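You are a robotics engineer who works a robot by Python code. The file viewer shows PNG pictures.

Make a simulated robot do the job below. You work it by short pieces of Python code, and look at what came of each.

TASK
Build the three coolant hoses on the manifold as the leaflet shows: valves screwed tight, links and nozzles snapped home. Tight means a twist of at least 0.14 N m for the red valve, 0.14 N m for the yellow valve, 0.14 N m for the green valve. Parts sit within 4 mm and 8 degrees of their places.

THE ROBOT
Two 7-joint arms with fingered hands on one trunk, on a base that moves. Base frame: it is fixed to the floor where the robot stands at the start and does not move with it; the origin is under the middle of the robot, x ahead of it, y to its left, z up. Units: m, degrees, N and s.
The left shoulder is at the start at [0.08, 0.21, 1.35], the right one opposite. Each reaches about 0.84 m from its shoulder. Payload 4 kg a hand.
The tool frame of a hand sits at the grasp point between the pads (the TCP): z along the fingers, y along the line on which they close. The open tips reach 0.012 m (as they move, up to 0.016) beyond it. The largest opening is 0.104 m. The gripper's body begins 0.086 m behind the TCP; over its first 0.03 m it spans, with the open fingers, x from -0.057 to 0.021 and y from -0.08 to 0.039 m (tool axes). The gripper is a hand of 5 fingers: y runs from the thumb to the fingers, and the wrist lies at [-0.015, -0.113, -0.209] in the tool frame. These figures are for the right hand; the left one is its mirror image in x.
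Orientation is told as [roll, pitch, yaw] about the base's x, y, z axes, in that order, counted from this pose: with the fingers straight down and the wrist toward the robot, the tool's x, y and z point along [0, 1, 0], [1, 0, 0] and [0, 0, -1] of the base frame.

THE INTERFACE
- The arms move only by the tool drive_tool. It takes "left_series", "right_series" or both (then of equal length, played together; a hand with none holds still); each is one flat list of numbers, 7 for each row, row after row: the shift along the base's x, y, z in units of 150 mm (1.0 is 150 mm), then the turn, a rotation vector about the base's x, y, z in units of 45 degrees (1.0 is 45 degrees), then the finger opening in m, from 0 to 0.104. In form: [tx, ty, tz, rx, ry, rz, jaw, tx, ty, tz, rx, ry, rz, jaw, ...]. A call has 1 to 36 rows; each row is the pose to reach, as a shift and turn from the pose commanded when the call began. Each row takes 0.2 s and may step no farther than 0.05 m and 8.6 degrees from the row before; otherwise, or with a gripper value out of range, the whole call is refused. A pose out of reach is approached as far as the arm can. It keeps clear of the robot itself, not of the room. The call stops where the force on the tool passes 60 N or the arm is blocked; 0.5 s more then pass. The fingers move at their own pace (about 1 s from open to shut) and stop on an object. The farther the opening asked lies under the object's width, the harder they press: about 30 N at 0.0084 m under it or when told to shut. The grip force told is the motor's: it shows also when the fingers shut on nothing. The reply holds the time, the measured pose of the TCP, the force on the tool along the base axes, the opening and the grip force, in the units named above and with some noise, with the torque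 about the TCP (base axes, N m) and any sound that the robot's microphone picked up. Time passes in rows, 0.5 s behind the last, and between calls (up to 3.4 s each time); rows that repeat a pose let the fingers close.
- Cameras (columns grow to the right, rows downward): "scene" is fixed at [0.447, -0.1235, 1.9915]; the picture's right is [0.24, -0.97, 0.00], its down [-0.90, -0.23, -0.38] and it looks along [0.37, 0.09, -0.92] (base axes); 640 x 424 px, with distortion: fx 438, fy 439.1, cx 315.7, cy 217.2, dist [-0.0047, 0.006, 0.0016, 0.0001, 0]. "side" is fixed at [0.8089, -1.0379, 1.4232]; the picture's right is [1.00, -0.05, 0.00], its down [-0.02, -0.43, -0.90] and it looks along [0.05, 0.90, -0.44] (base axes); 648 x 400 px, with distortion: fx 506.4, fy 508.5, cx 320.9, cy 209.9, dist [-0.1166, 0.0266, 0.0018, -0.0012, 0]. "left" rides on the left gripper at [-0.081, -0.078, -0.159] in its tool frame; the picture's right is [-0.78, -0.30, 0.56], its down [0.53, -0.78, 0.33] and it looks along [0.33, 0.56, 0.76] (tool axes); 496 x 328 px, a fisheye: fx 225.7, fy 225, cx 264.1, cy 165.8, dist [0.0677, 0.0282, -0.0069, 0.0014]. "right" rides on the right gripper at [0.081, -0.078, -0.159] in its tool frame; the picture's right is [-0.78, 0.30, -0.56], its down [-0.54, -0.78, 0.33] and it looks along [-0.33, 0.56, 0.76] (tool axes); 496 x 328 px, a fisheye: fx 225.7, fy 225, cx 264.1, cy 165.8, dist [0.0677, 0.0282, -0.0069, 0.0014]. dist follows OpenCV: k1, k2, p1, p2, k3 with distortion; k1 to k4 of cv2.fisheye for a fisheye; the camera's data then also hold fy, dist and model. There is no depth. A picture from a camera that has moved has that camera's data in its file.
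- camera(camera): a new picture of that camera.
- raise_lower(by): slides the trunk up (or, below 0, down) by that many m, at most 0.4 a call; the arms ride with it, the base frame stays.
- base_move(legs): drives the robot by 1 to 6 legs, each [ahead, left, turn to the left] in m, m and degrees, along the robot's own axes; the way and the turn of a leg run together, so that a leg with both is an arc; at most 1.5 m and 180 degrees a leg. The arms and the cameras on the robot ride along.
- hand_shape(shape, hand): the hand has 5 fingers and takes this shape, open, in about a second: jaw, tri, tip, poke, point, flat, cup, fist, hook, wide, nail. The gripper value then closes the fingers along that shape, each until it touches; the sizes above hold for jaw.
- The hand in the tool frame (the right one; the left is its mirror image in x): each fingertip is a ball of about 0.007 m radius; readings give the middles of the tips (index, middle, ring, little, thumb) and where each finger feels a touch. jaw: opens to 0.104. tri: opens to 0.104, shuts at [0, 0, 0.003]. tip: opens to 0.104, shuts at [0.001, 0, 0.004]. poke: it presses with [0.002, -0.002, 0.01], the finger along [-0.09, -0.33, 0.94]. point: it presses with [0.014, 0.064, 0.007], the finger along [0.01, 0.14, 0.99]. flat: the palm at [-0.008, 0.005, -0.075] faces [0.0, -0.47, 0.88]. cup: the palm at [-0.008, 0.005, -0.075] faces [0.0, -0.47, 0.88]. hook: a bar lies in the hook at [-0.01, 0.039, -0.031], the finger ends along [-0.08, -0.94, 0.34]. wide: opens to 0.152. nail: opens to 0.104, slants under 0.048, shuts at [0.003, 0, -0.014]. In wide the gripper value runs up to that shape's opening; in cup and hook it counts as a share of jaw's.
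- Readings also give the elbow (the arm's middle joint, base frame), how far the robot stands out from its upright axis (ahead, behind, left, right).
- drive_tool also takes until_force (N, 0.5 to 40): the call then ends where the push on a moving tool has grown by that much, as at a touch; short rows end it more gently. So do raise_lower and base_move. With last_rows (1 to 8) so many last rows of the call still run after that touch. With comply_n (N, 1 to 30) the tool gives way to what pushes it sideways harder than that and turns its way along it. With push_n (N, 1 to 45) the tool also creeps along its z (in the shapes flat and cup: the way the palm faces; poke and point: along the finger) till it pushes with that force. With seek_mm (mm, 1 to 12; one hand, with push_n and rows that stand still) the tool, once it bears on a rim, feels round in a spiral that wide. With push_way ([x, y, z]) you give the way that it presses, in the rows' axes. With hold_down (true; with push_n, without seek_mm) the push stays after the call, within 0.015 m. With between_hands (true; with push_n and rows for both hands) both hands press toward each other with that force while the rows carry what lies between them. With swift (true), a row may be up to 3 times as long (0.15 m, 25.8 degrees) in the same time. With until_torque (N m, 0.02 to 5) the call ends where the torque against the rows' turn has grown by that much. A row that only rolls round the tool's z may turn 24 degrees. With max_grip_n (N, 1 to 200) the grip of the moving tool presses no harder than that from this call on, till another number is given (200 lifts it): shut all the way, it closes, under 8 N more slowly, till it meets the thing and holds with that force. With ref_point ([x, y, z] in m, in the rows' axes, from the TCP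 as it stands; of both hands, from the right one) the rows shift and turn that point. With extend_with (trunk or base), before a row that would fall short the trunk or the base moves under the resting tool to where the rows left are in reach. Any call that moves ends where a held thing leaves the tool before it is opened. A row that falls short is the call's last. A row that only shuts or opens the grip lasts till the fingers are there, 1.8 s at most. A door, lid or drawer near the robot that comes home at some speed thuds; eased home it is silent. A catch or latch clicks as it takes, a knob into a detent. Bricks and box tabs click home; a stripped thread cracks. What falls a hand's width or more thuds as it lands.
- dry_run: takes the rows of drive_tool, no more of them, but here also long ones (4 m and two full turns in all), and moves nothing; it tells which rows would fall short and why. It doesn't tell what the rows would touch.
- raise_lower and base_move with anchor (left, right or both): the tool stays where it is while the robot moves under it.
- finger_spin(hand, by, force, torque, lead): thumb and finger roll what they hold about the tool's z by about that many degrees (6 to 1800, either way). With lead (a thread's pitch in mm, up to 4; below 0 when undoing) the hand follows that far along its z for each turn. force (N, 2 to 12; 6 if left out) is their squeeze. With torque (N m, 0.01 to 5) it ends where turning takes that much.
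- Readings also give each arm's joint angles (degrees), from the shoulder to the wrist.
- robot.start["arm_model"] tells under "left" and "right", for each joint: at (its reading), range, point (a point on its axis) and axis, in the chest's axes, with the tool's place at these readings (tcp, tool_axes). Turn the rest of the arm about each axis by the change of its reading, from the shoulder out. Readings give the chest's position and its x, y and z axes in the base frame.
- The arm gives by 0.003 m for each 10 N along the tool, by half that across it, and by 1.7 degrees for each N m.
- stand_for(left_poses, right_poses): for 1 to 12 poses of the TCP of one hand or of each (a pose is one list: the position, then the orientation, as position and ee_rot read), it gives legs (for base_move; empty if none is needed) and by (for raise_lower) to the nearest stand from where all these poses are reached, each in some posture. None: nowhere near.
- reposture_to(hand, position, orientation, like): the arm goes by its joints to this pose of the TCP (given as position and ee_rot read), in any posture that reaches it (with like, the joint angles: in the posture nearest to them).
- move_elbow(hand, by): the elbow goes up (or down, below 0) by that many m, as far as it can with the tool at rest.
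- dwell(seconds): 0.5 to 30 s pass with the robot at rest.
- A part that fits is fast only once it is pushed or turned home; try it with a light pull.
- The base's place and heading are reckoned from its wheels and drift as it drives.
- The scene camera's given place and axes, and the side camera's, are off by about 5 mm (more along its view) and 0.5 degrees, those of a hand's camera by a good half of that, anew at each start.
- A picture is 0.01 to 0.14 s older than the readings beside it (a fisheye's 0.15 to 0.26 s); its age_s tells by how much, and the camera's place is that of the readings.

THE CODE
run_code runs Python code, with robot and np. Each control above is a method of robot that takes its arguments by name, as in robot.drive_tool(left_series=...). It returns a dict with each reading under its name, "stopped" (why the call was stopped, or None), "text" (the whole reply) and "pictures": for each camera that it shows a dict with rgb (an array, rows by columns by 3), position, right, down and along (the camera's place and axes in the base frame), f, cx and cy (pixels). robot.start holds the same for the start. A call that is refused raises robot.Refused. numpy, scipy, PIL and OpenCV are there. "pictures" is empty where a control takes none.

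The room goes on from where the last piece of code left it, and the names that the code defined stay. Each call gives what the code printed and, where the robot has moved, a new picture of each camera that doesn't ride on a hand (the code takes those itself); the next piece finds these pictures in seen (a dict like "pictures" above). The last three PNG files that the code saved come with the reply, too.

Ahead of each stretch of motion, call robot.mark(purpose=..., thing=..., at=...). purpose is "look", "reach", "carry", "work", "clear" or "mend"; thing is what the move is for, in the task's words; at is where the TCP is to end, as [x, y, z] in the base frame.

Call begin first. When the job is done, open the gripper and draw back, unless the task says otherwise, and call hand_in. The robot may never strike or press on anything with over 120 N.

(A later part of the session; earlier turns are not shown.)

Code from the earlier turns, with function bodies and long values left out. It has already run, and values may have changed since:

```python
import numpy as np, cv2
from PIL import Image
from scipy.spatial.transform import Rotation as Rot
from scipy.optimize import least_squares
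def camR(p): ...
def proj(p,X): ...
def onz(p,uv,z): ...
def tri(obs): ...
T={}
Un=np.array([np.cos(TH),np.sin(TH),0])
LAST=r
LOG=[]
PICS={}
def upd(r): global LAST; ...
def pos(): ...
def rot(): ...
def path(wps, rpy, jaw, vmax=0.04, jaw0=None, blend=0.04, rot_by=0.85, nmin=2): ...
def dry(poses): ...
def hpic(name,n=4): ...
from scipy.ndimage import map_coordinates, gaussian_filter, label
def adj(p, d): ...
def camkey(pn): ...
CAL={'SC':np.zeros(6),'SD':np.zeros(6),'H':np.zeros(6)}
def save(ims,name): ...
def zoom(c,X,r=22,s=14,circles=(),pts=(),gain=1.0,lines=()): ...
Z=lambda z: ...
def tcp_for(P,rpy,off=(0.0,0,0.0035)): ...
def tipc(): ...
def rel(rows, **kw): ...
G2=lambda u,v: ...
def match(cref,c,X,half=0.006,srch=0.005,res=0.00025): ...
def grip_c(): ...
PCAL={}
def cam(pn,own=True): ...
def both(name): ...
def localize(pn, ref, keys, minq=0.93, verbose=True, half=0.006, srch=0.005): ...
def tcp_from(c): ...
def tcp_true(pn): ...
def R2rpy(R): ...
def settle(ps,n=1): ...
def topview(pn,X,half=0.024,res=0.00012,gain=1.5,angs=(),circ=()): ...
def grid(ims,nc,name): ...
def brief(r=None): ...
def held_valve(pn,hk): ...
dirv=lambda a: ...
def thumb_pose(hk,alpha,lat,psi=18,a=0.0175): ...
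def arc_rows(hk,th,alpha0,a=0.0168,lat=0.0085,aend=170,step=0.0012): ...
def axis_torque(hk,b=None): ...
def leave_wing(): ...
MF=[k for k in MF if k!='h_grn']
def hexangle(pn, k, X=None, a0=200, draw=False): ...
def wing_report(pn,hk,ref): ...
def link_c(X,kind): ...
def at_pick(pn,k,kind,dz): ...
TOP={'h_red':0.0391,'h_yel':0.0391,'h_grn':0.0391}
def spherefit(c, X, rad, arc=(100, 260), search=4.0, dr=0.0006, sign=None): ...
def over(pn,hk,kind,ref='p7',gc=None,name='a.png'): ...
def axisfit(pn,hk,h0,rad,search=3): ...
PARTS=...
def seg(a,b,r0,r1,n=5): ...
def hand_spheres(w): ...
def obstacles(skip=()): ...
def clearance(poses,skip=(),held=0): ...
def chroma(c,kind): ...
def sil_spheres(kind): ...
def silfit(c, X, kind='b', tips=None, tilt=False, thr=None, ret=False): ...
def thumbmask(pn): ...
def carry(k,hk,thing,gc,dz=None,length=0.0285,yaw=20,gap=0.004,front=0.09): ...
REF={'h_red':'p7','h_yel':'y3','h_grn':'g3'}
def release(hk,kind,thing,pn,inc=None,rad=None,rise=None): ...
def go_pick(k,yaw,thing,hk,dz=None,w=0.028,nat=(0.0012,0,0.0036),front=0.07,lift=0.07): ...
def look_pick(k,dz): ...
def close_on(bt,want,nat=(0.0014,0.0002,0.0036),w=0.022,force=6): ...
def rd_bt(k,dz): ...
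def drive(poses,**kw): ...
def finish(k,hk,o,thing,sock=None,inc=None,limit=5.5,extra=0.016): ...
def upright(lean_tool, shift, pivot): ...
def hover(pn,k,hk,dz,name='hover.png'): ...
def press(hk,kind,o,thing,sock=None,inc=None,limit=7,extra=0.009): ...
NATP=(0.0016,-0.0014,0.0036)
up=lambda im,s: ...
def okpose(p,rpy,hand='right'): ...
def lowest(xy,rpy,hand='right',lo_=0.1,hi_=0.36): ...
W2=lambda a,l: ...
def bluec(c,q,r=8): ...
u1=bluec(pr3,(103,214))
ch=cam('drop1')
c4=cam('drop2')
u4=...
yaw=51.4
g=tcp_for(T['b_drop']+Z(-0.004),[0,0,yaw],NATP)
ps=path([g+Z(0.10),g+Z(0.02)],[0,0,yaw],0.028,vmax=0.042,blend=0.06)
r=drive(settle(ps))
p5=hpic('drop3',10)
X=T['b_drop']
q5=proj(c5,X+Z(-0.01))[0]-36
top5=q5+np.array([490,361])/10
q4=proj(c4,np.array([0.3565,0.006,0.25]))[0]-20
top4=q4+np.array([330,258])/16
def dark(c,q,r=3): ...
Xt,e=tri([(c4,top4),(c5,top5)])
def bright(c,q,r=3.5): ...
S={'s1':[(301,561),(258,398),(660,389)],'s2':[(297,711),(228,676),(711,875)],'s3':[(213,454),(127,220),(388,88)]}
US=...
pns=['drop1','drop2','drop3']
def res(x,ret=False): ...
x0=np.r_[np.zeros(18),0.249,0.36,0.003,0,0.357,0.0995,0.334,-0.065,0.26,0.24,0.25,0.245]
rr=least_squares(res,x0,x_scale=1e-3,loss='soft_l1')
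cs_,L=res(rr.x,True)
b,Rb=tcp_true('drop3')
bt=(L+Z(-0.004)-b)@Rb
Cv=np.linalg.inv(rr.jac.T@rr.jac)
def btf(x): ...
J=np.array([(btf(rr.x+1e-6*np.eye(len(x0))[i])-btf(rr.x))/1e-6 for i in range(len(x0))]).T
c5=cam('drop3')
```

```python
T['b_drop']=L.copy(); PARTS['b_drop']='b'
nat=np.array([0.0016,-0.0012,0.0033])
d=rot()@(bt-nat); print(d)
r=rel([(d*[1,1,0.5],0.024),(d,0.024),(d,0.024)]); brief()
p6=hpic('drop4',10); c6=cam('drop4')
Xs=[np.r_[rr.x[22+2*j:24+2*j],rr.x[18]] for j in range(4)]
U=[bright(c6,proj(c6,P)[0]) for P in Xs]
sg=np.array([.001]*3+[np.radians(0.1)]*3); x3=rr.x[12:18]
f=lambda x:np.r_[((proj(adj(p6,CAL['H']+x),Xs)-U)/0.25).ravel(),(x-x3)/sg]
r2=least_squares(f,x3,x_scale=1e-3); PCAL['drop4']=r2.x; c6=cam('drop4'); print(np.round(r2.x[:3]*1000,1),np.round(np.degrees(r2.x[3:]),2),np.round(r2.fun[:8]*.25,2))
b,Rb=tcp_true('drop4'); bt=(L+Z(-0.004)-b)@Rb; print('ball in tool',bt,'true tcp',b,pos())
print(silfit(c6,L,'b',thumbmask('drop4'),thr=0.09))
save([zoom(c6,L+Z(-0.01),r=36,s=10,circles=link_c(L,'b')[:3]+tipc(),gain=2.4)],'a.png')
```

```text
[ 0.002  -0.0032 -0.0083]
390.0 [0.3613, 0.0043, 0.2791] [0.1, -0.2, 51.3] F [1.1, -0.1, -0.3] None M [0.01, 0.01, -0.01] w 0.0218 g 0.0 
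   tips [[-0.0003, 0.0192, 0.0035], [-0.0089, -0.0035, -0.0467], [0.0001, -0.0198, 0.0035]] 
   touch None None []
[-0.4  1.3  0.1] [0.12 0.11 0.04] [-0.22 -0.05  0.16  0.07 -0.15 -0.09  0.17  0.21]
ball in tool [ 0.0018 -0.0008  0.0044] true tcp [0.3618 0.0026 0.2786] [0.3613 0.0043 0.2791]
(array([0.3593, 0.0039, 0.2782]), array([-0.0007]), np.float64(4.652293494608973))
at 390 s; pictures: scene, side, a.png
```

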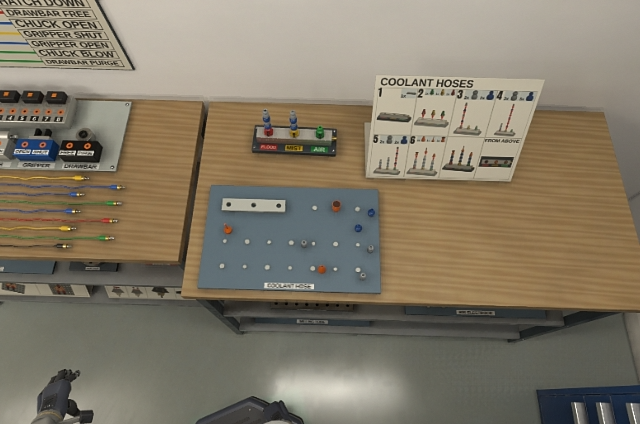

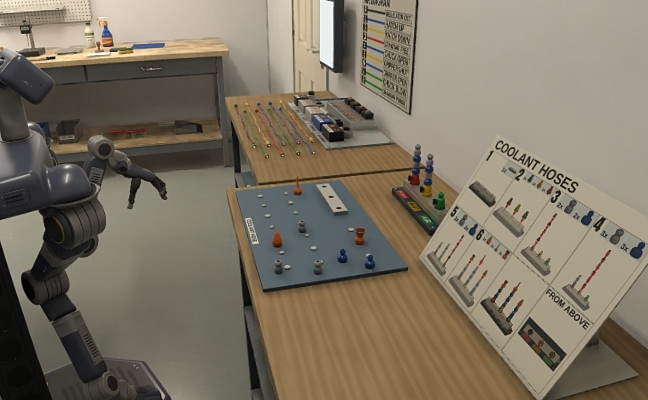

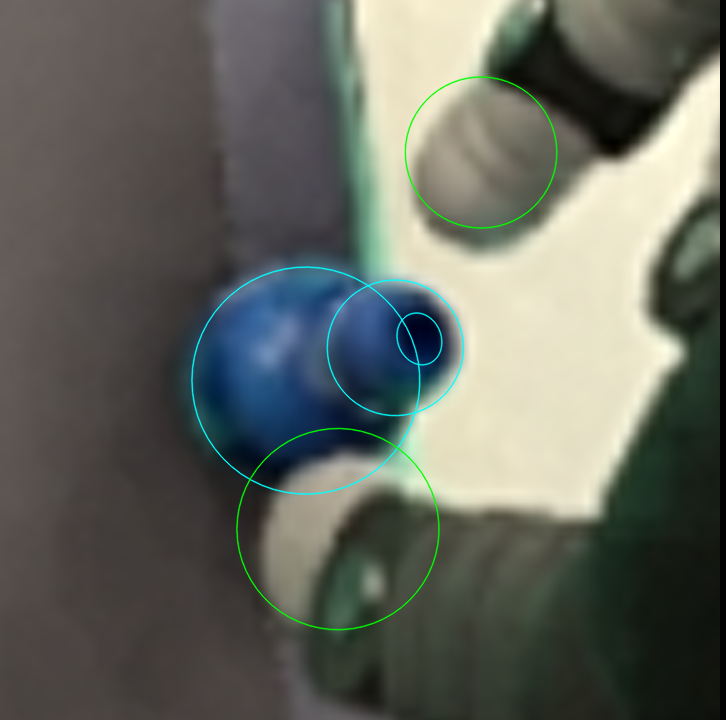

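```python
gc=close_on(np.array([0.0021,-0.0007,0.0045]),0.012,nat=(0.0016,-0.0012,0.0032),w=0.022,force=6)
brief()
p7=hpic('drop5',8); PCAL['drop5']=PCAL['drop4']; c7=cam('drop5')
save([zoom(c7,L+Z(-0.01),r=36,s=10,circles=link_c(L,'b')[:3]+tipc(),gain=2.4)],'a.png')
```

```text
grip 6.0 0.0065 [[0.001, 0.0051, 0.0039], [-0.0001, -0.0058, 0.004]] None t 391.5
391.5 [0.361, 0.0046, 0.2776] [0.1, -0.1, 51.3] F [-0.4, -1.1, -0.8] None M [0.0, -0.01, -0.02] w 0.0065 g 6.0 
   tips [[0.0015, 0.01, 0.004], [-0.0089, -0.0042, -0.0517], [-0.0003, -0.0121, 0.0023]] 
   touch [[0.001, 0.0051, 0.0039], None, None, None, [-0.0001, -0.0058, 0.004]] None []
at 391 s; pictures: scene, side, a.png
```

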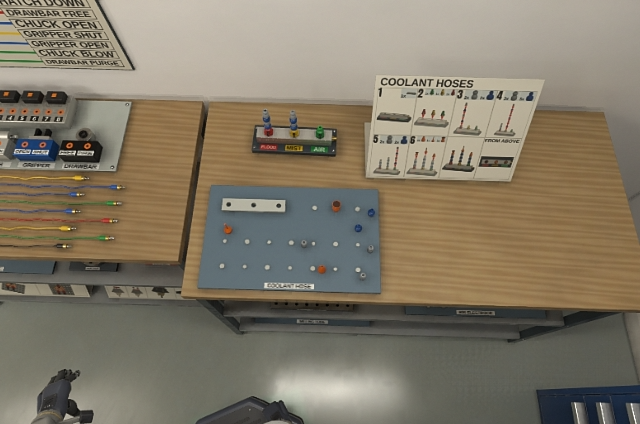

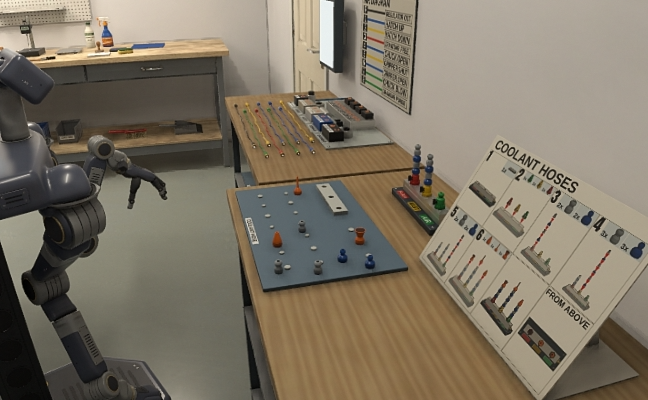

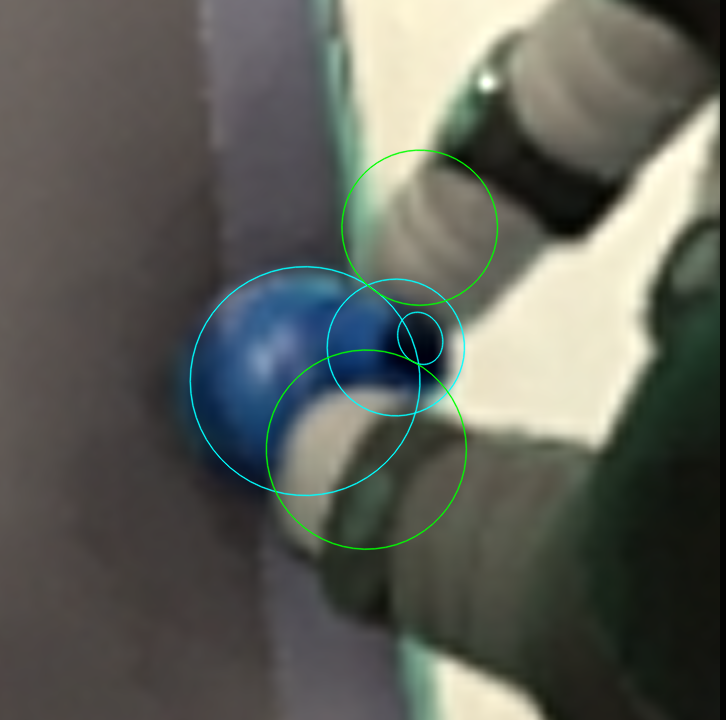

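```python
for l in LOG:
    t=[x for x in (l.get('right_touch') or []) if x is not None and not isinstance(x,str)]
    if l['time']>200 and len(t)==2 and abs(np.linalg.norm(np.array(t[0])-t[1])-0.0115)<0.002:
        print(l['time'],l['right_position'],'g',l['right_grasp_force'],'w',l['right_grip_width'],t,l['right_fingertips'][0],l['right_fingertips'][4],l.get('heard'))
```

```text
268.2 [0.9239, 0.2124, 0.8968] g 6.9 w 0.0088 [[0.0031, 0.0069, 0.004], [0.0016, -0.0048, 0.0042]] [0.0018, 0.0107, 0.004] [0.0011, -0.0099, 0.0025] None
271.6 [1.1132, 0.1817, 0.9796] g 5.3 w 0.009 [[0.0014, 0.0063, 0.0045], [0.002, -0.0053, 0.0041]] [0.0016, 0.0111, 0.004] [0.0004, -0.0111, 0.0033] None
273.2 [1.112, 0.181, 0.9632] g 5.3 w 0.009 [[0.0023, 0.0065, 0.0041], [0.0019, -0.0053, 0.004]] [0.0016, 0.0111, 0.004] [0.0004, -0.0111, 0.0033] None
274.6 [1.1126, 0.1811, 0.9613] g 9.7 w 0.0088 [[0.0024, 0.0075, 0.0038], [0.0017, -0.0051, 0.0024]] [0.0016, 0.0111, 0.004] [-0.0003, -0.0095, 0.0018] snap
286.6 [1.1158, 0.1812, 0.9715] g 11.7 w 0.0099 [[0.0026, 0.0037, 0.0025], [0.002, -0.0086, -0.0006]] [0.0015, 0.0078, 0.0045] [0.0001, -0.0124, 0.0027] snap
293.9 [0.7291, 0.238, 0.8974] g 5.7 w 0.0059 [[0.0023, 0.0037, 0.0051], [0.0017, -0.0097, 0.0042]] [0.0007, 0.0067, 0.0036] [0.0005, -0.014, 0.0038] None
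298.5 [1.1135, 0.1815, 1.0138] g 11.5 w 0.0042 [[0.0035, 0.0029, 0.0048], [0.0039, -0.0074, 0.0047]] [0.0022, 0.0069, 0.0048] [0.0028, -0.0138, 0.0032] None
300.7 [1.1155, 0.1795, 0.9958] g 11.0 w 0.0055 [[0.0036, 0.0029, 0.0048], [0.0023, -0.0072, 0.004]] [0.0017, 0.0067, 0.0052] [0.001, -0.0121, 0.0012] snap
322.7 [0.771, 0.1802, 0.8984] g 5.8 w 0.0101 [[0.0005, 0.0077, 0.004], [-0.0002, -0.005, 0.0033]] [0.0005, 0.0114, 0.0041] [0.0001, -0.0111, 0.0031] None
326.9 [1.127, 0.1068, 0.976] g 7.8 w 0.009 [[0.0008, 0.0071, 0.0052], [0.0014, -0.0053, 0.004]] [0.0005, 0.0114, 0.0041] [0.0003, -0.01, 0.0017] None
328.1 [1.1248, 0.1101, 0.9774] g 7.7 w 0.009 [[0.0015, 0.0067, 0.005], [0.0019, -0.005, 0.0041]] [0.0005, 0.0114, 0.0041] [0.0003, -0.01, 0.0017] None
330.4 [1.1251, 0.1083, 0.9617] g 8.0 w 0.0099 [[0.0012, 0.0068, 0.0046], [0.0015, -0.0047, 0.0041]] [0.0005, 0.0114, 0.0041] [0.0003, -0.01, 0.0017] snap
348.0 [0.7686, 0.0106, 0.8978] g 5.9 w 0.0084 [[0.0013, 0.0021, 0.004], [0.0024, -0.0079, 0.0044]] [0.0002, 0.0079, 0.0043] [0.0001, -0.014, 0.0039] None
352.1 [1.1283, 0.1093, 1.0143] g 7.7 w 0.0049 [[0.002, 0.0032, 0.0048], [0.0018, -0.0078, 0.0048]] [0.0008, 0.0063, 0.0039] [0.0004, -0.0131, 0.0032] None
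354.4 [1.1295, 0.1096, 0.9948] g 7.8 w 0.0048 [[0.0025, 0.0038, 0.004], [0.0011, -0.0069, 0.0043]] [0.0008, 0.0082, 0.0042] [-0.0012, -0.0126, 0.0034] snap
373.6 [0.7157, -0.0585, 0.898] g 6.5 w 0.0099 [[0.002, 0.0056, 0.0055], [0.0026, -0.0062, 0.0055]] [0.0015, 0.0107, 0.005] [-0.0002, -0.0111, 0.0016] None
391.5 [0.361, 0.0046, 0.2776] g 6.0 w 0.0065 [[0.001, 0.0051, 0.0039], [-0.0001, -0.0058, 0.004]] [0.0015, 0.01, 0.004] [-0.0003, -0.0121, 0.0023] None
at 391 s; pictures: none, as the robot has not moved
```

```python
GRIP=6
tgt=np.array([0.50,0.03,0.65])
ps=[(pos()+Z(0.004),rot(),0.0)]+path([pos()+Z(0.12),tgt],[0,0,20],0.0,vmax=0.042,blend=0.08)
ps=[ps[0]]+[p for p in ps[1:] if p[0][2]>ps[0][0][2]+0.003]
print(len(ps),dry(ps))
robot.mark(purpose="mend",thing="dropped blue link",at=[float(x) for x in tgt])
r=drive(ps); brief(); print(r['right_elbow'],r['chest position'],r['right_joint angles'],r['stands out'])
p8=hpic('drop6',4)
Image.fromarray(up(p8['rgb'],3)).save('b.png')
```

```text
13 right hand would fall short: row 8, 9, 10, 11, 12, 13 (row 8: the arm would meet the robot's body; short by 0.012 m and 1.0 degrees; the last pose is in reach with the trunk moved by 0.05 m; with extend_with the robot looks for a place from which the rows are in reach)
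right fingertips at the last pose, as now bent (base frame): [[0.51, 0.034, 0.645], [0.5, 0.02, 0.701], [0.503, 0.004, 0.709], [0.506, -0.007, 0.715], [0.49, 0.026, 0.646]]
393.9 [0.4207, 0.0181, 0.5098] [-0.3, 0.2, 29.2] F [-0.3, -0.3, 0.5] None M [-0.01, -0.03, -0.04] w 0.0078 g 6.0 
   tips [[0.0015, 0.01, 0.004], [-0.0092, -0.0023, -0.0592], [-0.0003, -0.0121, 0.0023]] 
   touch [[0.0009, 0.0052, 0.004], None, None, None, [0.0001, -0.006, 0.0053]] None []
[0.1028, 0.0964, 0.8466] [0.1399, 0.0482, 0.9485] [73.6, -66.7, -5.4, 126.7, 37.9, -49.3, -87.0] [0.475, 0.27, 0.322, 0.291]
at 394 s; pictures: scene, side, b.png
```

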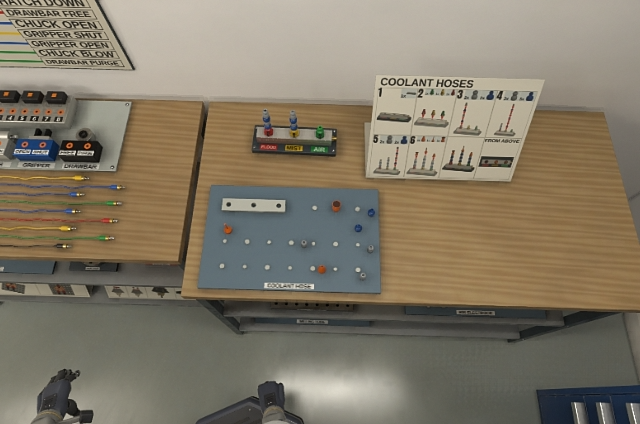

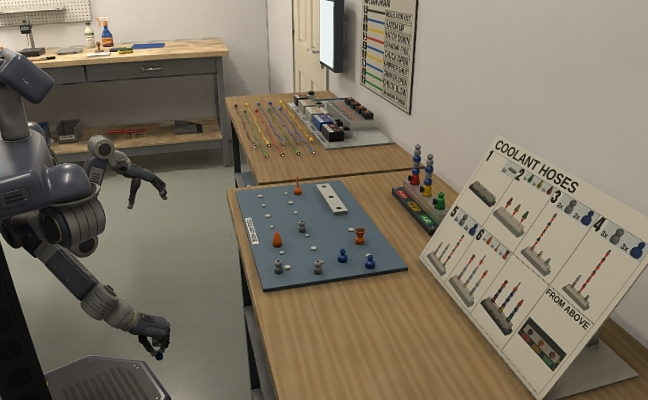

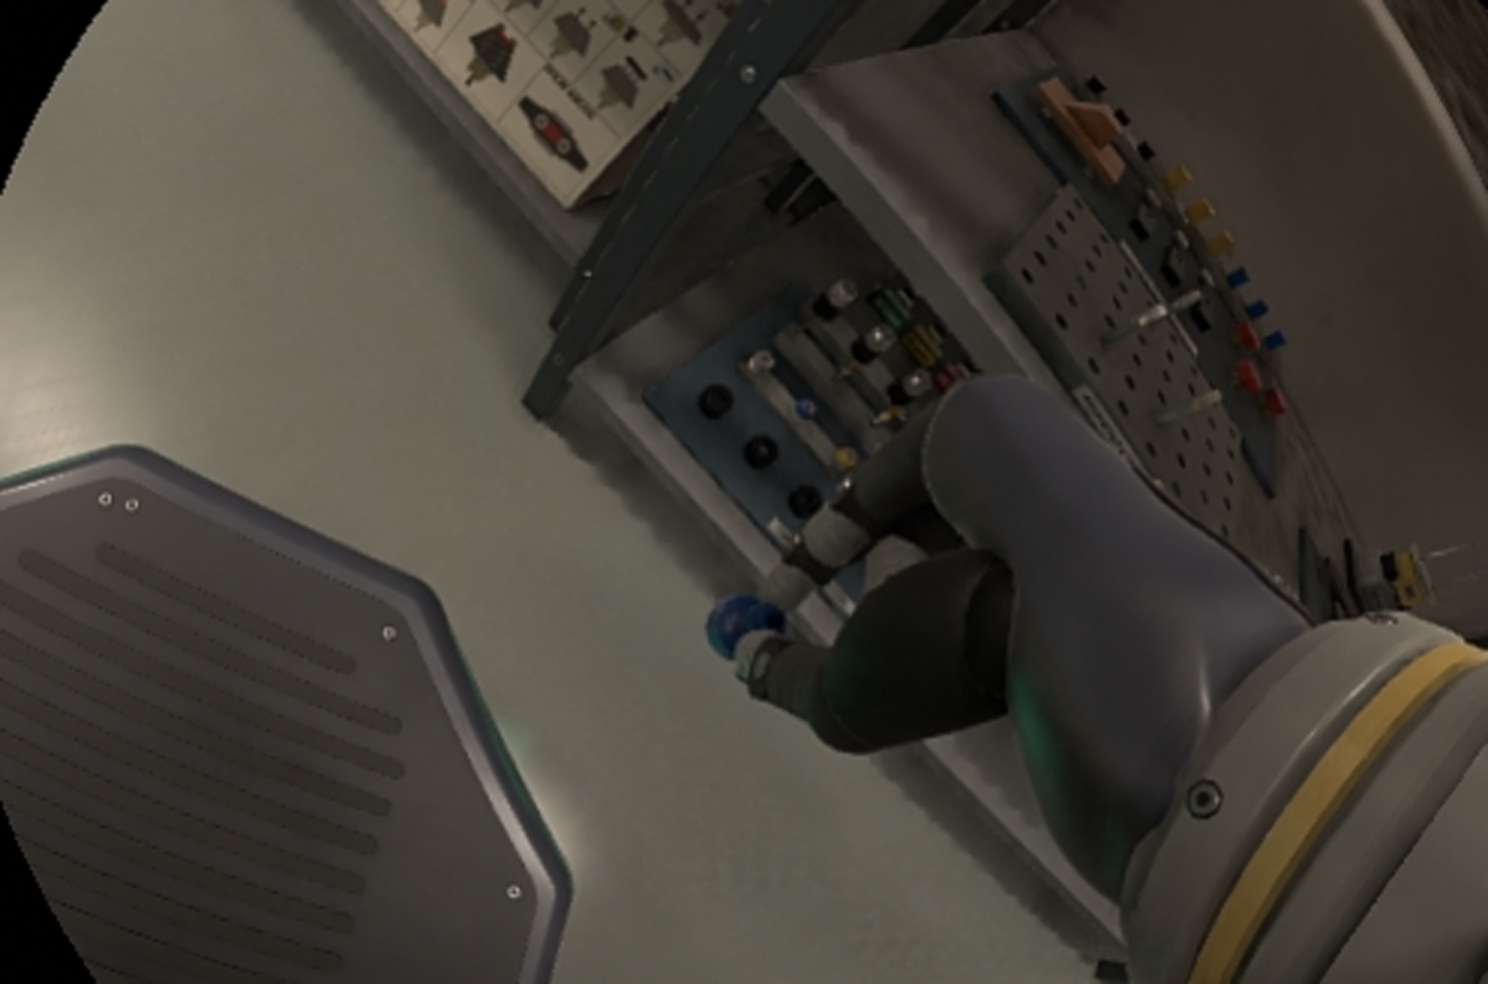

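```python
robot.mark(purpose="mend",thing="dropped blue link",at=[float(x) for x in pos()+Z(0.4)])
r=upd(robot.raise_lower(by=0.4)); brief(); print(r['right_elbow'],r['chest position'],r['right_joint angles'],r['stands out'],r['trunk travel left (down, up)'])
for tgt in ([0.74,0.03,1.07],[0.76,0.05,1.07]):
  for mid in ([0.56,0.0,0.96],[0.56,-0.08,0.96]):
    ps=path([mid,tgt],[0,0,20],0.0,vmax=0.042,blend=0.1); print(tgt,mid,len(ps),dry(ps)[:300])
print([ (l['time'],l['right_position'],l['right_joint angles'],l['right_elbow']) for l in LOG if l['time'] in (348.0,352.1,326.9)])
```

```text
399.2 [0.4215, 0.0189, 0.9058] [-0.3, 0.2, 29.3] F [-0.1, 0.9, -0.2] None M [0.02, 0.0, -0.02] w 0.0078 g 6.1 
   tips [[0.0015, 0.01, 0.004], [-0.0092, -0.0023, -0.0592], [-0.0003, -0.0121, 0.0023]] 
   touch [[0.0006, 0.0049, 0.0045], None, None, None, [0.0003, -0.0057, 0.0049]] None []
[0.0993, 0.0924, 1.2486] [0.14, 0.0484, 1.3494] [72.8, -66.4, -5.5, 126.5, 37.8, -48.9, -86.3] [0.475, 0.27, 0.323, 0.291] [-0.725, 0.115]
[0.74, 0.03, 1.07] [0.56, 0.0, 0.96] 12 every row is in reach
right fingertips at the last pose, as now bent (base frame): [[0.75, 0.034, 1.067], [0.742, 0.02, 1.13], [0.744, 0.004, 1.136], [0.748, -0.008, 1.142], [0.73, 0.025, 1.068]]
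[0.74, 0.03, 1.07] [0.56, -0.08, 0.96] 13 every row is in reach
right fingertips at the last pose, as now bent (base frame): [[0.75, 0.034, 1.067], [0.742, 0.02, 1.13], [0.744, 0.004, 1.136], [0.748, -0.008, 1.142], [0.73, 0.025, 1.068]]
[0.76, 0.05, 1.07] [0.56, 0.0, 0.96] 13 every row is in reach
right fingertips at the last pose, as now bent (base frame): [[0.77, 0.054, 1.067], [0.762, 0.04, 1.13], [0.764, 0.024, 1.136], [0.768, 0.012, 1.142], [0.75, 0.045, 1.068]]
[0.76, 0.05, 1.07] [0.56, -0.08, 0.96] 14 every row is in reach
right fingertips at the last pose, as now bent (base frame): [[0.77, 0.054, 1.067], [0.762, 0.04, 1.13], [0.764, 0.024, 1.136], [0.768, 0.012, 1.142], [0.75, 0.045, 1.068]]
[(326.9, [1.127, 0.1068, 0.976], [22.1, 47.6, 11.8, 49.8, 1.1, -60.9, -16.3], [0.7283, 0.0281, 1.132]), (348.0, [0.7686, 0.0106, 0.8978], [27.6, -25.3, 14.6, 114.6, 31.7, -62.1, -45.7], [0.3846, -0.047, 1.0876]), (352.1, [1.1283, 0.1093, 1.0143], [23.0, 49.8, 8.8, 53.0, 2.4, -66.4, -14.8], [0.7387, 0.0258, 1.1426])]
at 399 s; pictures: scene, side
```

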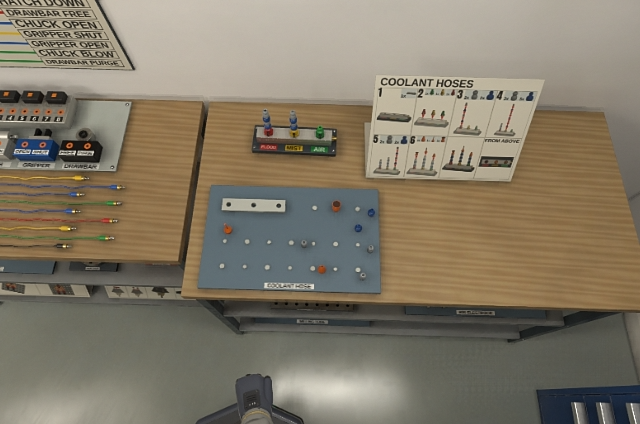

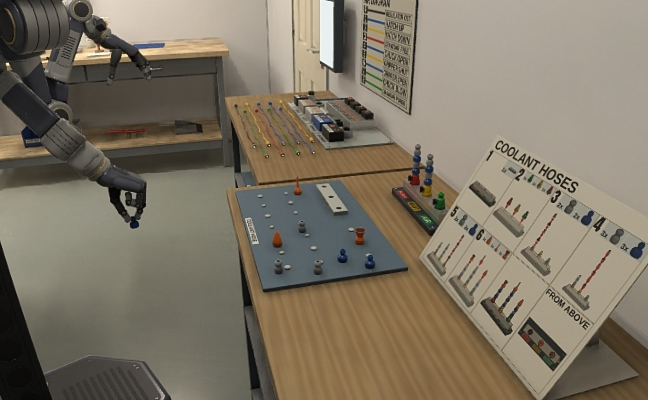

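```python
tgt=np.array([0.76,0.04,1.07])
ps=path([[0.56,-0.01,0.97],tgt],[0,0,20],0.0,vmax=0.042,blend=0.1); t=dry(ps); assert t.startswith('every'),t
robot.mark(purpose="carry",thing="blue link for the yellow hose",at=[float(x) for x in tgt+0.195*Un])
r=drive(ps); brief(); print(r['right_elbow'],r['right_joint angles'])
assert len(grip_c())==2 and not r['stopped']
both('back0')
bx=LAST['robot x, y, heading']; HD=np.radians(bx[2]); Rb2=np.array([[np.cos(HD),-np.sin(HD)],[np.sin(HD),np.cos(HD)]])
print(MF,REF)
for k in MF:
    d,s=match(cam(REF['h_yel']),cam('back0'),T[k],0.008,0.012); print(k,np.round(d*1000,1),round(float(s),2))
print([k for k in T])
```

```text
402.8 [0.7609, 0.0398, 1.0713] [0.3, -0.2, 20.2] F [-0.2, -0.4, -0.1] None M [0.03, -0.02, 0.0] w 0.0079 g 6.2 
   tips [[0.0015, 0.01, 0.004], [-0.0092, -0.0023, -0.0592], [-0.0007, -0.0113, 0.0032]] 
   touch [[0.0004, 0.0061, 0.0041], None, None, None, [-0.0001, -0.0058, 0.005]] None []
[0.4687, -0.1659, 1.0996] [64.8, 36.1, -50.1, 103.7, 23.6, -87.6, 13.2]
['mFL', 'mNL', 'sFL', 'sNL', 'lab1', 'lab2', 'lab3', 'lab4'] {'h_red': 'p7', 'h_yel': 'y3', 'h_grn': 'g3'}
mFL [-1.1  4.   0. ] 0.77
mNL [-1.4  3.9  0. ] 0.87
sFL [0.2 1.4 0. ] 0.43
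sNL [-0.7  3.1  0. ] 0.82
lab1 [-1.   3.7  0. ] 0.89
lab2 [-1.4  3.6  0. ] 0.87
lab3 [0.3 5.  0. ] 0.8
lab4 [-1.4  4.9  0. ] 0.87
['h_red', 'h_yel', 'h_grn', 'trayNL', 'trayNR', 'trayFR', 'trayFL', 'd1', 'd2', 'd3', 'd4', 'd6', 'd7', 'e2', 'e3', 'e5', 'e6', 'f5', 'vy', 'vg', 'vr', 'g1', 'g2', 'g3', 'g4', 'g5', 'g6', 'g7', 'flare', 'needle', 'cone', 'b_farL', 'b_L1', 'b_L2', 'b_mid', 'b_front', 'b_R1', 'b_R2', 'e1', 'e4', 'd5', 'e7', 'f7', 'mFL', 'mNL', 'sFL', 'sNL', 'lab1', 'lab2', 'lab3', 'lab4', 'b_drop']
at 403 s; pictures: scene, side
```

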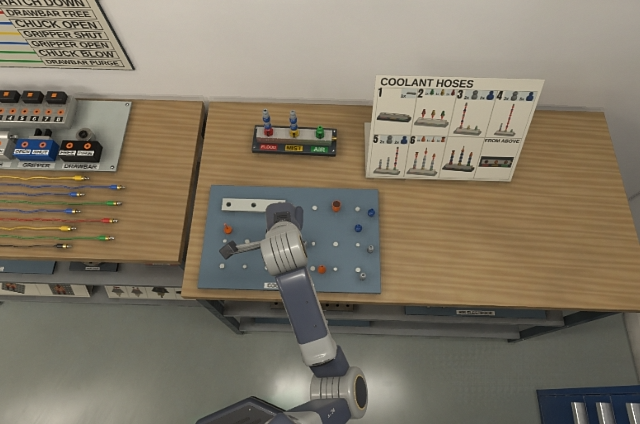

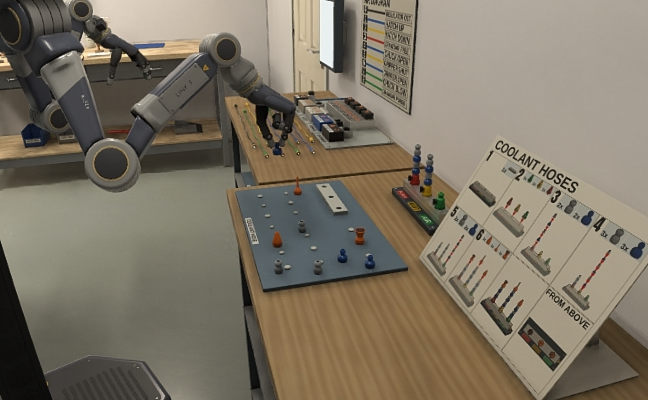

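```python
goal=np.array([0.3383,0.0907])-0.003*Un[:2]
leg=[float(x) for x in (goal-np.array(bx[:2]))@Rb2]+[0.0]; print(bx,leg)
r=upd(robot.base_move(legs=[leg])); brief(); print(r['robot x, y, heading'],r['right_elbow'],r['right_joint angles'],r['left_force'])
both('back1')
c=cam('back1')
Image.fromarray(up(c['rgb'],3)).save('b.png')
for ref in ('y3','g3','p7'):
  print(ref,[(k,np.round(match(cam(ref),c,T[k],0.007,0.012)[0][:2]*1000,1).tolist(),round(float(match(cam(ref),c,T[k],0.007,0.012)[1]),2)) for k in MF])
print(list(PICS))
```

```text
[0.1391, 0.0459, 37.0] [0.18332507711715726, -0.082846702549157, 0.0]
405.1 [0.9599, 0.0854, 1.0711] [0.2, -0.2, 20.3] F [-0.6, 0.0, 0.4] None M [-0.03, -0.04, -0.02] w 0.0072 g 5.8 
   tips [[0.0015, 0.01, 0.004], [-0.0092, -0.0023, -0.0592], [-0.0001, -0.0111, 0.0033]] 
   touch [[0.001, 0.0061, 0.0042], None, None, None, [-0.0001, -0.0056, 0.0051]] None []
[0.3405, 0.0941, 36.9] [0.6677, -0.1205, 1.1023] [64.8, 36.0, -50.2, 103.7, 23.6, -87.7, 13.2] [0.3, 0.1, -0.2]
y3 [('mFL', [-3.3, -0.4], 0.57), ('mNL', [-2.5, 2.4], 0.96), ('sFL', [4.7, -3.7], 0.52), ('sNL', [-2.3, 1.8], 0.83), ('lab1', [-3.0, 2.3], 0.93), ('lab2', [-2.6, 2.2], 0.93), ('lab3', [-1.9, 2.9], 0.85), ('lab4', [-2.7, 2.0], 0.93)]
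g3 [('mFL', [-3.0, -5.3], 0.45), ('mNL', [-2.7, 1.8], 0.75), ('sFL', [0.0, 0.0], 0.0), ('sNL', [-2.5, 2.5], 0.73), ('lab1', [-2.8, 2.2], 0.95), ('lab2', [-2.7, 2.2], 0.94), ('lab3', [-2.6, 2.9], 0.86), ('lab4', [-2.7, 2.1], 0.95)]
p7 [('mFL', [-3.6, 0.9], 0.69), ('mNL', [-2.6, 2.3], 0.96), ('sFL', [0.8, -6.3], 0.43), ('sNL', [-2.2, 1.7], 0.85), ('lab1', [-3.0, 2.6], 0.92), ('lab2', [-2.8, 2.4], 0.86), ('lab3', [-2.5, 3.0], 0.86), ('lab4', [-2.5, 2.5], 0.96)]
['p0', 'p1', 'SC', 'SD', 'SD1', 'p2', 'p3', 'p4', 'SD4', 'p5', 'SDp5', 'p6', 'SDp6', 'p7', 'SDp7', 'p8', 'SDp8', 'p9', 'SDp9', 'p10', 'SDp10', 'p11', 'SDp11', 'p12', 'SDp12', 'p13', 'p14', 'SDp14', 'p15', 'SDp15', 'p16', 'SDp16', 'p17', 'p18', 'SDp18', 'p19', 'SDp19', 'p20', 'SDp20', 'y1', 'SDy1', 'y2', 'y3', 'SDy3', 'y4', 'SDy4', 'y5', 'SDy5', 'y6', 'SDy6', 'y7', 'SDy7', 'g1', 'SDg1', 'g3', 'SDg3', 'g4', 'SDg4', 'g5', 'SDg5', 'g6', 'SDg6', 'g7', 'SDg7', 'g8', 'SDg8', 'g9', 'SDg9', 'y8', 'SDy8', 'y9', 'SDy9', 'b1', 'SDb1', 'b2', 'SDb2', 'b3', 'SDb3', 'b4', 'SDb4', 'b5', 'SDb5', 'b6', 'SDb6', 'b7', 'SDb7', 'k_g2', 'SDk_g2', 'o_g2', 'SDo_g2', 's_g2', 'SDs_g2', 'r_g2', 'SDr_g2', 'k_b_L1', 'SDk_b_L1', 'o_b_L1', 'SDo_b_L1', 's_b_L1', 'SDs_b_L1', 'r_b_L1', 'SDr_b_L1', 'k_g1', 'SDk_g1', 'o_g1', 'SDo_g1', 's_g1', 'SDs_g1', 's2_g1', 'SDs2_g1', 'r_g1', 'SDr_g1', 'k_b_L2', 'SDk_b_L2', 'o_b_L2', 'SDo_b_L2', 'o2_b_L2', 'SDo2_b_L2', 'r_b_L2', 'SDr_b_L2', 'k_g5', 'SDk_g5', 'o_g5', 'SDo_g5', 'r_g5', 'SDr_g5', 'k_b_mid', 'SDk_b_mid', 'o_b_mid', 'SDo_b_mid', 'r_b_mid', 'SDr_b_mid', 'k_g4', 'SDk_g4', 'o_g4', 'SDo_g4', 'r_g4', 'SDr_g4', 'k_b_front', 'SDk_b_front', 'o_b_front', 'SDo_b_front', 'drop0', 'drop1', 'drop2', 'drop3', 'drop4', 'drop5', 'drop6', 'back0', 'SDback0', 'back1', 'SDback1']
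at 405 s; pictures: scene, side, b.png
```

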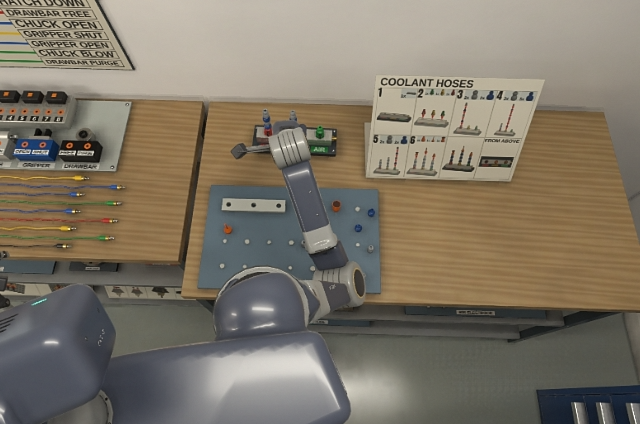

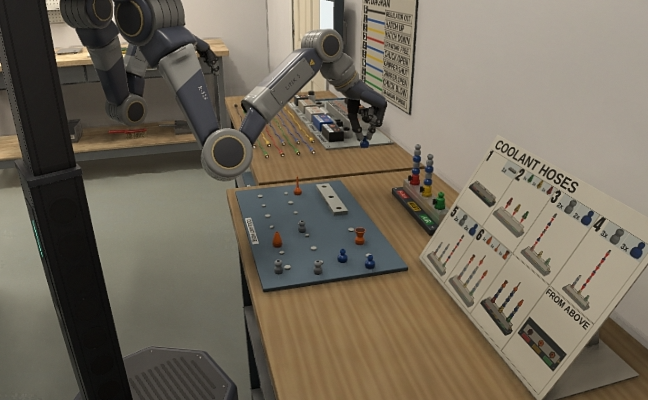

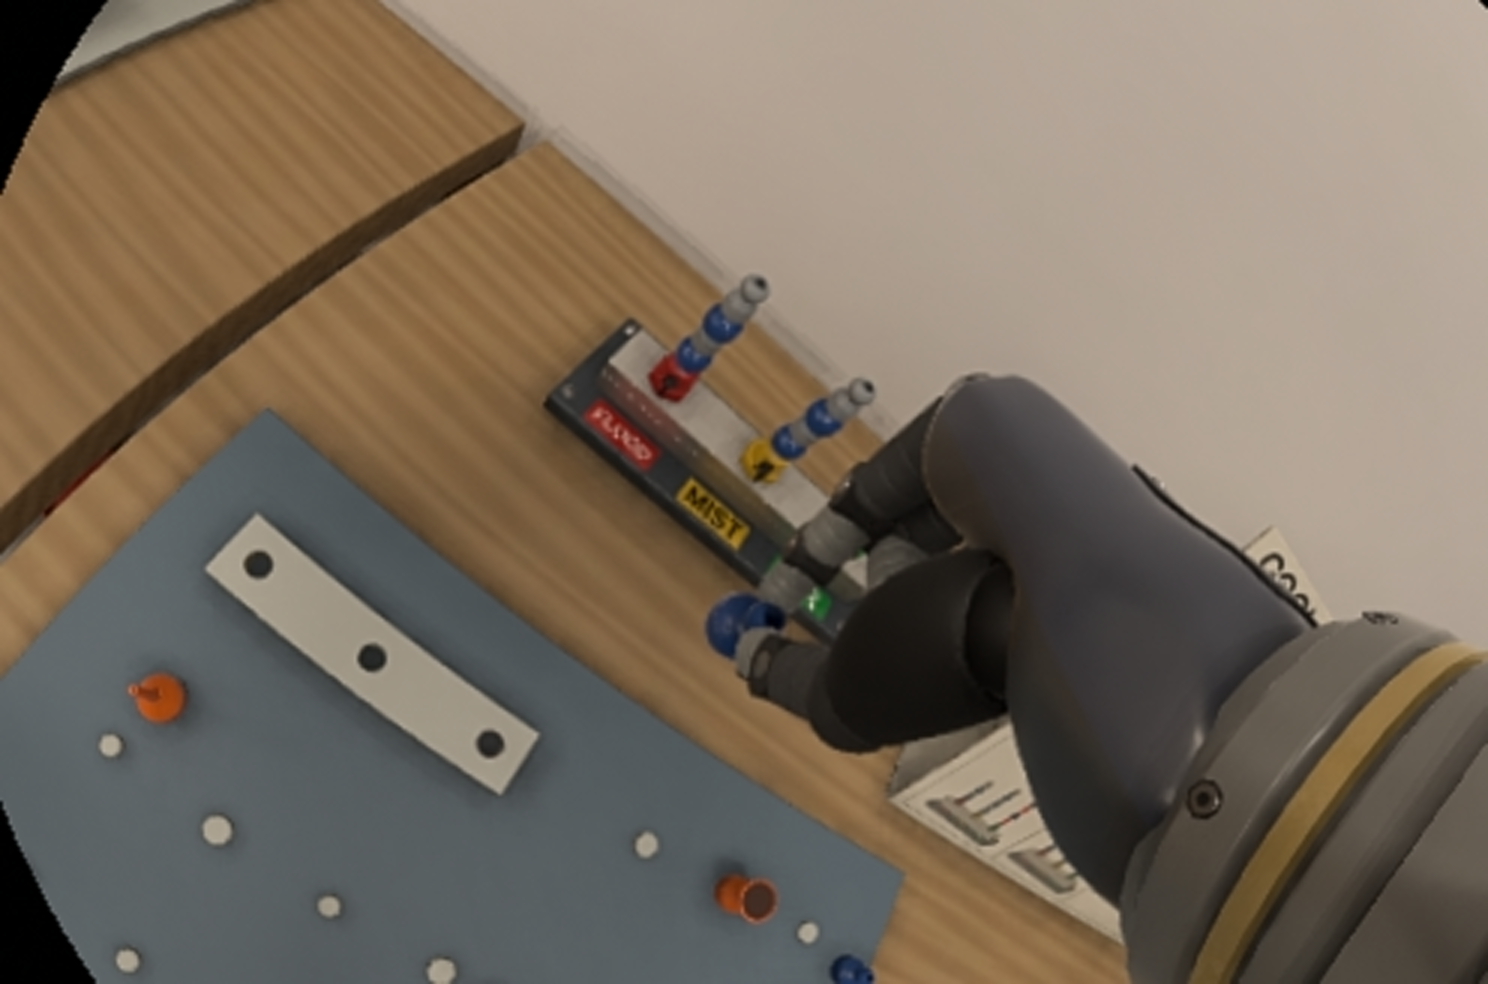

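```python
c=cam('back1'); Xs=[];U=[];ks=[]
for k in T:
    if k[0] in 'def' and len(k)==2:
        q=proj(c,T[k])[0]
        if 8<q[0]<480 and 8<q[1]<322:
            q0=proj(c,T[k]+[-0.0027,0.0023,0])[0]; u=bright(c,q0,r=5) if False else None
            L_=c['rgbf'].sum(2); yy,xx=np.mgrid[:L_.shape[0],:L_.shape[1]]; m=np.hypot(xx-q0[0],yy-q0[1])<8
            v=L_[m]; w=np.clip((L_-np.median(v)-0.3*(v.max()-np.median(v)))/(0.4*(v.max()-np.median(v))),0,1)*m; u=np.array([(xx*w).sum(),(yy*w).sum()])/w.sum()
            print(k,np.round(q,1),np.round((onz(c,u,T[k][2])[0]-T[k])*1000,1),round(float(v.max())),round(float(w.sum())))
            if v.max()>380 and 25<w.sum()<110: Xs.append(T[k]);U.append(u);ks.append(k)
for k in ('mNL','lab1','lab2','lab4'):
    d,s=match(cam('y3'),c,T[k],0.007,0.012); Xs.append(T[k]); U.append(proj(c,T[k]+d)[0]); ks.append(k)
Xs=np.array(Xs);U=np.array(U); piv=np.array([0.95,0.08,0])
def tf(x,X): return (np.atleast_2d(X)-piv)@Rot.from_rotvec([0,0,x[2]]).as_matrix().T+piv+[x[0],x[1],0]
sg=np.array([.001]*3+[np.radians(0.15)]*3)
f=lambda x:np.r_[((proj(adj(PICS['back1'][0],CAL['H']+x[3:]),tf(x,Xs))-U)/0.25).ravel(),x[3:]/sg,x[2]/np.radians(0.3)]
r3=least_squares(f,np.zeros(9),x_scale=1e-3,loss='soft_l1'); print(ks,np.round(r3.x[:2]*1000,1),np.degrees(r3.x[2]),np.round(r3.x[3:6]*1000,1),np.round(np.degrees(r3.x[6:]),2),np.round(r3.fun[:-7]*.25,2))
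```

```text
d2 [ 43.2 318.8] [-2.2  0.1  0. ] 484 38
e2 [ 73.5 275.5] [-2.3  0.7  0. ] 486 63
e3 [110.6 301.1] [-1.8  0.7  0. ] 460 33
f5 [216.1 281.1] [-1.3  1.3  0. ] 467 41
e1 [ 38.1 247.1] [-2.8  0.6  0. ] 502 34
f7 [270.  310.4] [-1.3  1.7  0. ] 489 29
['d2', 'e2', 'e3', 'f5', 'e1', 'f7', 'mNL', 'lab1', 'lab2', 'lab4'] [-1.9  1.3] 0.26121079135043296 [ 0.1 -0.  -0.1] [-0.03  0.05  0.03] [-0.09 -0.04  0.02  0.04 -0.1   0.09 -0.17  0.04  0.1  -0.02  0.12 -0.16 -0.02  0.16  0.15 -0.03 -0.    0.05  0.02 -0.17]
at 405 s; pictures: none, as the robot has not moved
```

```python
def apply_drift(x,keep=()):
    Rz=Rot.from_rotvec([0,0,x[2]]).as_matrix()
    def mv(p):
        q=dict(p); q['position']=tf(x,p['position'])[0]
        for a in ('right','down','along'): q[a]=Rz@np.array(p[a])
        return q
    for k in T: T[k]=tf(x,T[k])[0]
    for ck in ('SD','SC'):
        raw=PICS[ck][0]; w=mv(adj(raw,CAL[ck])); R0=camR(raw)
        CAL[ck]=np.r_[R0@(w['position']-np.array(raw['position'])),Rot.from_matrix((camR(w)@R0.T).T).as_rotvec()]
        chk=adj(raw,CAL[ck]); assert np.abs(chk['along']-w['along']).max()<3e-4
    for pn in list(PICS):
        if camkey(pn)=='H' and pn not in keep: PICS[pn]=(mv(PICS[pn][0]),PICS[pn][1])
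apply_drift(r3.x[:3],keep=('back1',))
localize('back1','y3',MF,minq=0.8)
print({k:np.round(T[k],4).tolist() for k in ['h_red','h_yel','h_grn']+list(PARTS)})
k='b_drop'; hk='h_yel'; thing='blue link for the yellow hose'
gc=grip_c().mean(0); gc_=np.array([0.0016,0.5*gc[1],0.004])
pt=T[hk]+Z(TOP[hk]+0.005+0.0285-0.004); g=tcp_for(pt,[0,0,20],gc_)
ps=path([g+Z(0.02),g],[0,0,20],0.0,vmax=0.04,blend=0.03)
cl=clearance(ps[:-2],skip=(k,),held=0.0285); print(g,len(ps),cl,clearance(ps[-2:],skip=(k,hk))); t=dry(ps); assert t.startswith('every'),t
assert cl[0]>0.002
robot.mark(purpose="carry",thing=thing,at=[float(x) for x in g])
r=drive(settle(ps)); print('landed',np.round((pos()-g)*1000,1)); brief(); print(r['right_elbow'],r['right_joint angles'])
o=hover('o_'+k,k,hk,0.004); print(o)
```

```text
loc back1 6 [ 0.3  0.2 -0.1] [-0.    0.03 -0.01] rms px 0.15
{'h_red': [1.11, 0.186, 0.907], 'h_yel': [1.1249, 0.1124, 0.907], 'h_grn': [1.1399, 0.0394, 0.907], 'b_R1': [0.8939, -0.1322, 0.8968], 'b_R2': [0.9478, -0.1572, 0.8968], 'g3': [0.8116, -0.0018, 0.8973], 'g6': [0.764, -0.1716, 0.8973], 'g7': [0.8423, -0.1767, 0.8973], 'cone': [0.758, -0.0639, 0.9038], 'flare': [0.9387, -0.0589, 0.9034], 'needle': [0.8007, 0.211, 0.9211], 'b_drop': [0.3584, 0.0017, 0.2782]}
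[1.1254 0.1109 1.0474] 7 (0.0246, 'h_yel', 4) (0.0623, 'h_red', 1)
landed [ 1.3  2.4 -1.2]
407.0 [1.1267, 0.1133, 1.0462] [-0.3, -0.1, 19.9] F [-0.4, -0.7, 0.2] None M [0.04, 0.02, 0.0] w 0.0072 g 6.0 
   tips [[0.0015, 0.01, 0.004], [-0.0092, -0.0023, -0.0592], [-0.0001, -0.0111, 0.0033]] 
   touch [[0.0012, 0.0057, 0.004], None, None, None, [0.0002, -0.0065, 0.0052]] None []
[0.7693, -0.0782, 1.1743] [46.1, 57.5, -43.2, 56.7, 31.5, -65.7, 7.3]
loc o_b_drop 7 [ 0.2  1.1 -0.5] [-0.07 -0.   -0.04] rms px 0.09
top - lower top: picture [-0.4  1.1 33.4] hand pose+touch [-0.4  1.1 33.4] readings [ 1.2  1.4 31.7]
[-0.0004  0.0011  0.0334]
at 407 s; pictures: scene, side, hover.png
```

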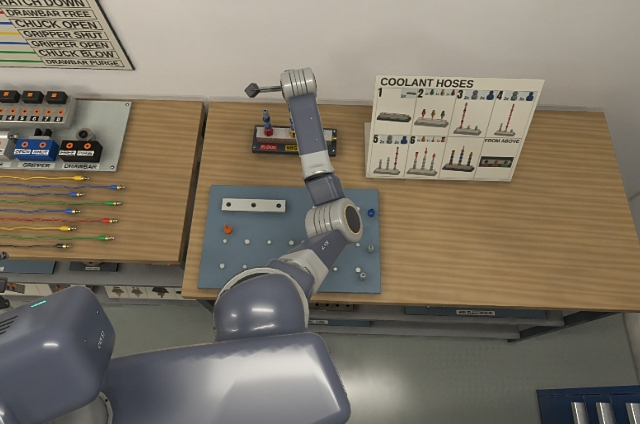

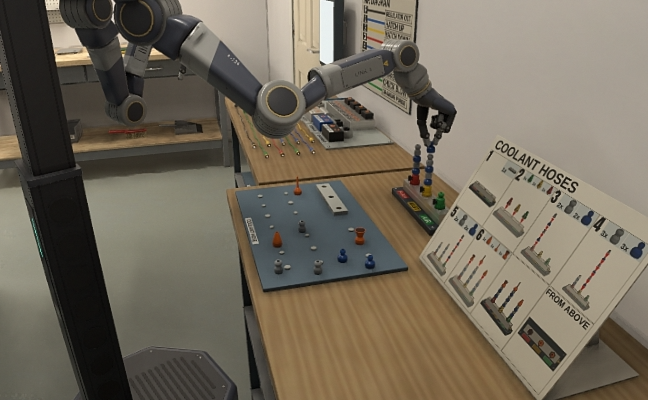

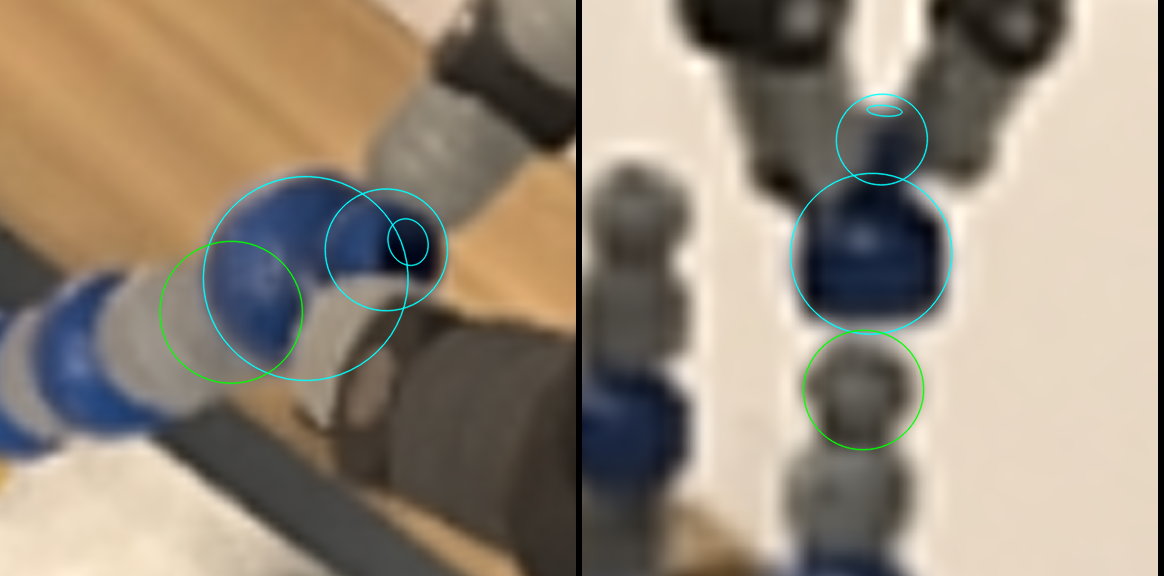

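```python
ok=finish('b_drop','h_yel',np.array([0.0002,0.0011,0.0332]),'blue link on the yellow hose'); print(ok,TOP,PARTS)
```

```text
moved [ -1.3  -2.5 -16.7] expected -16.8 F [0.5, -0.1, 2.3] heard snap | stopped in row 8 ( of 10 grip 6.1 [[0.0009, 0.0055, 0.0038], [-0.0001, -0.0054, 0.0036]]
released [1.1249 0.1101 1.049 ] [-0.4, -0.1, 0.4] None None
loc r_b_drop 6 [-0.2  0.9 -0.9] [-0.06 -0.05 -0.04] rms px 0.06
True {'h_red': 0.107, 'h_yel': 0.1233, 'h_grn': 0.0391} {'b_R1': 'b', 'b_R2': 'b', 'g3': 'g', 'g6': 'g', 'g7': 'g', 'cone': 'c', 'flare': 'f', 'needle': 'n'}
at 411 s; pictures: scene, side, done.png
```

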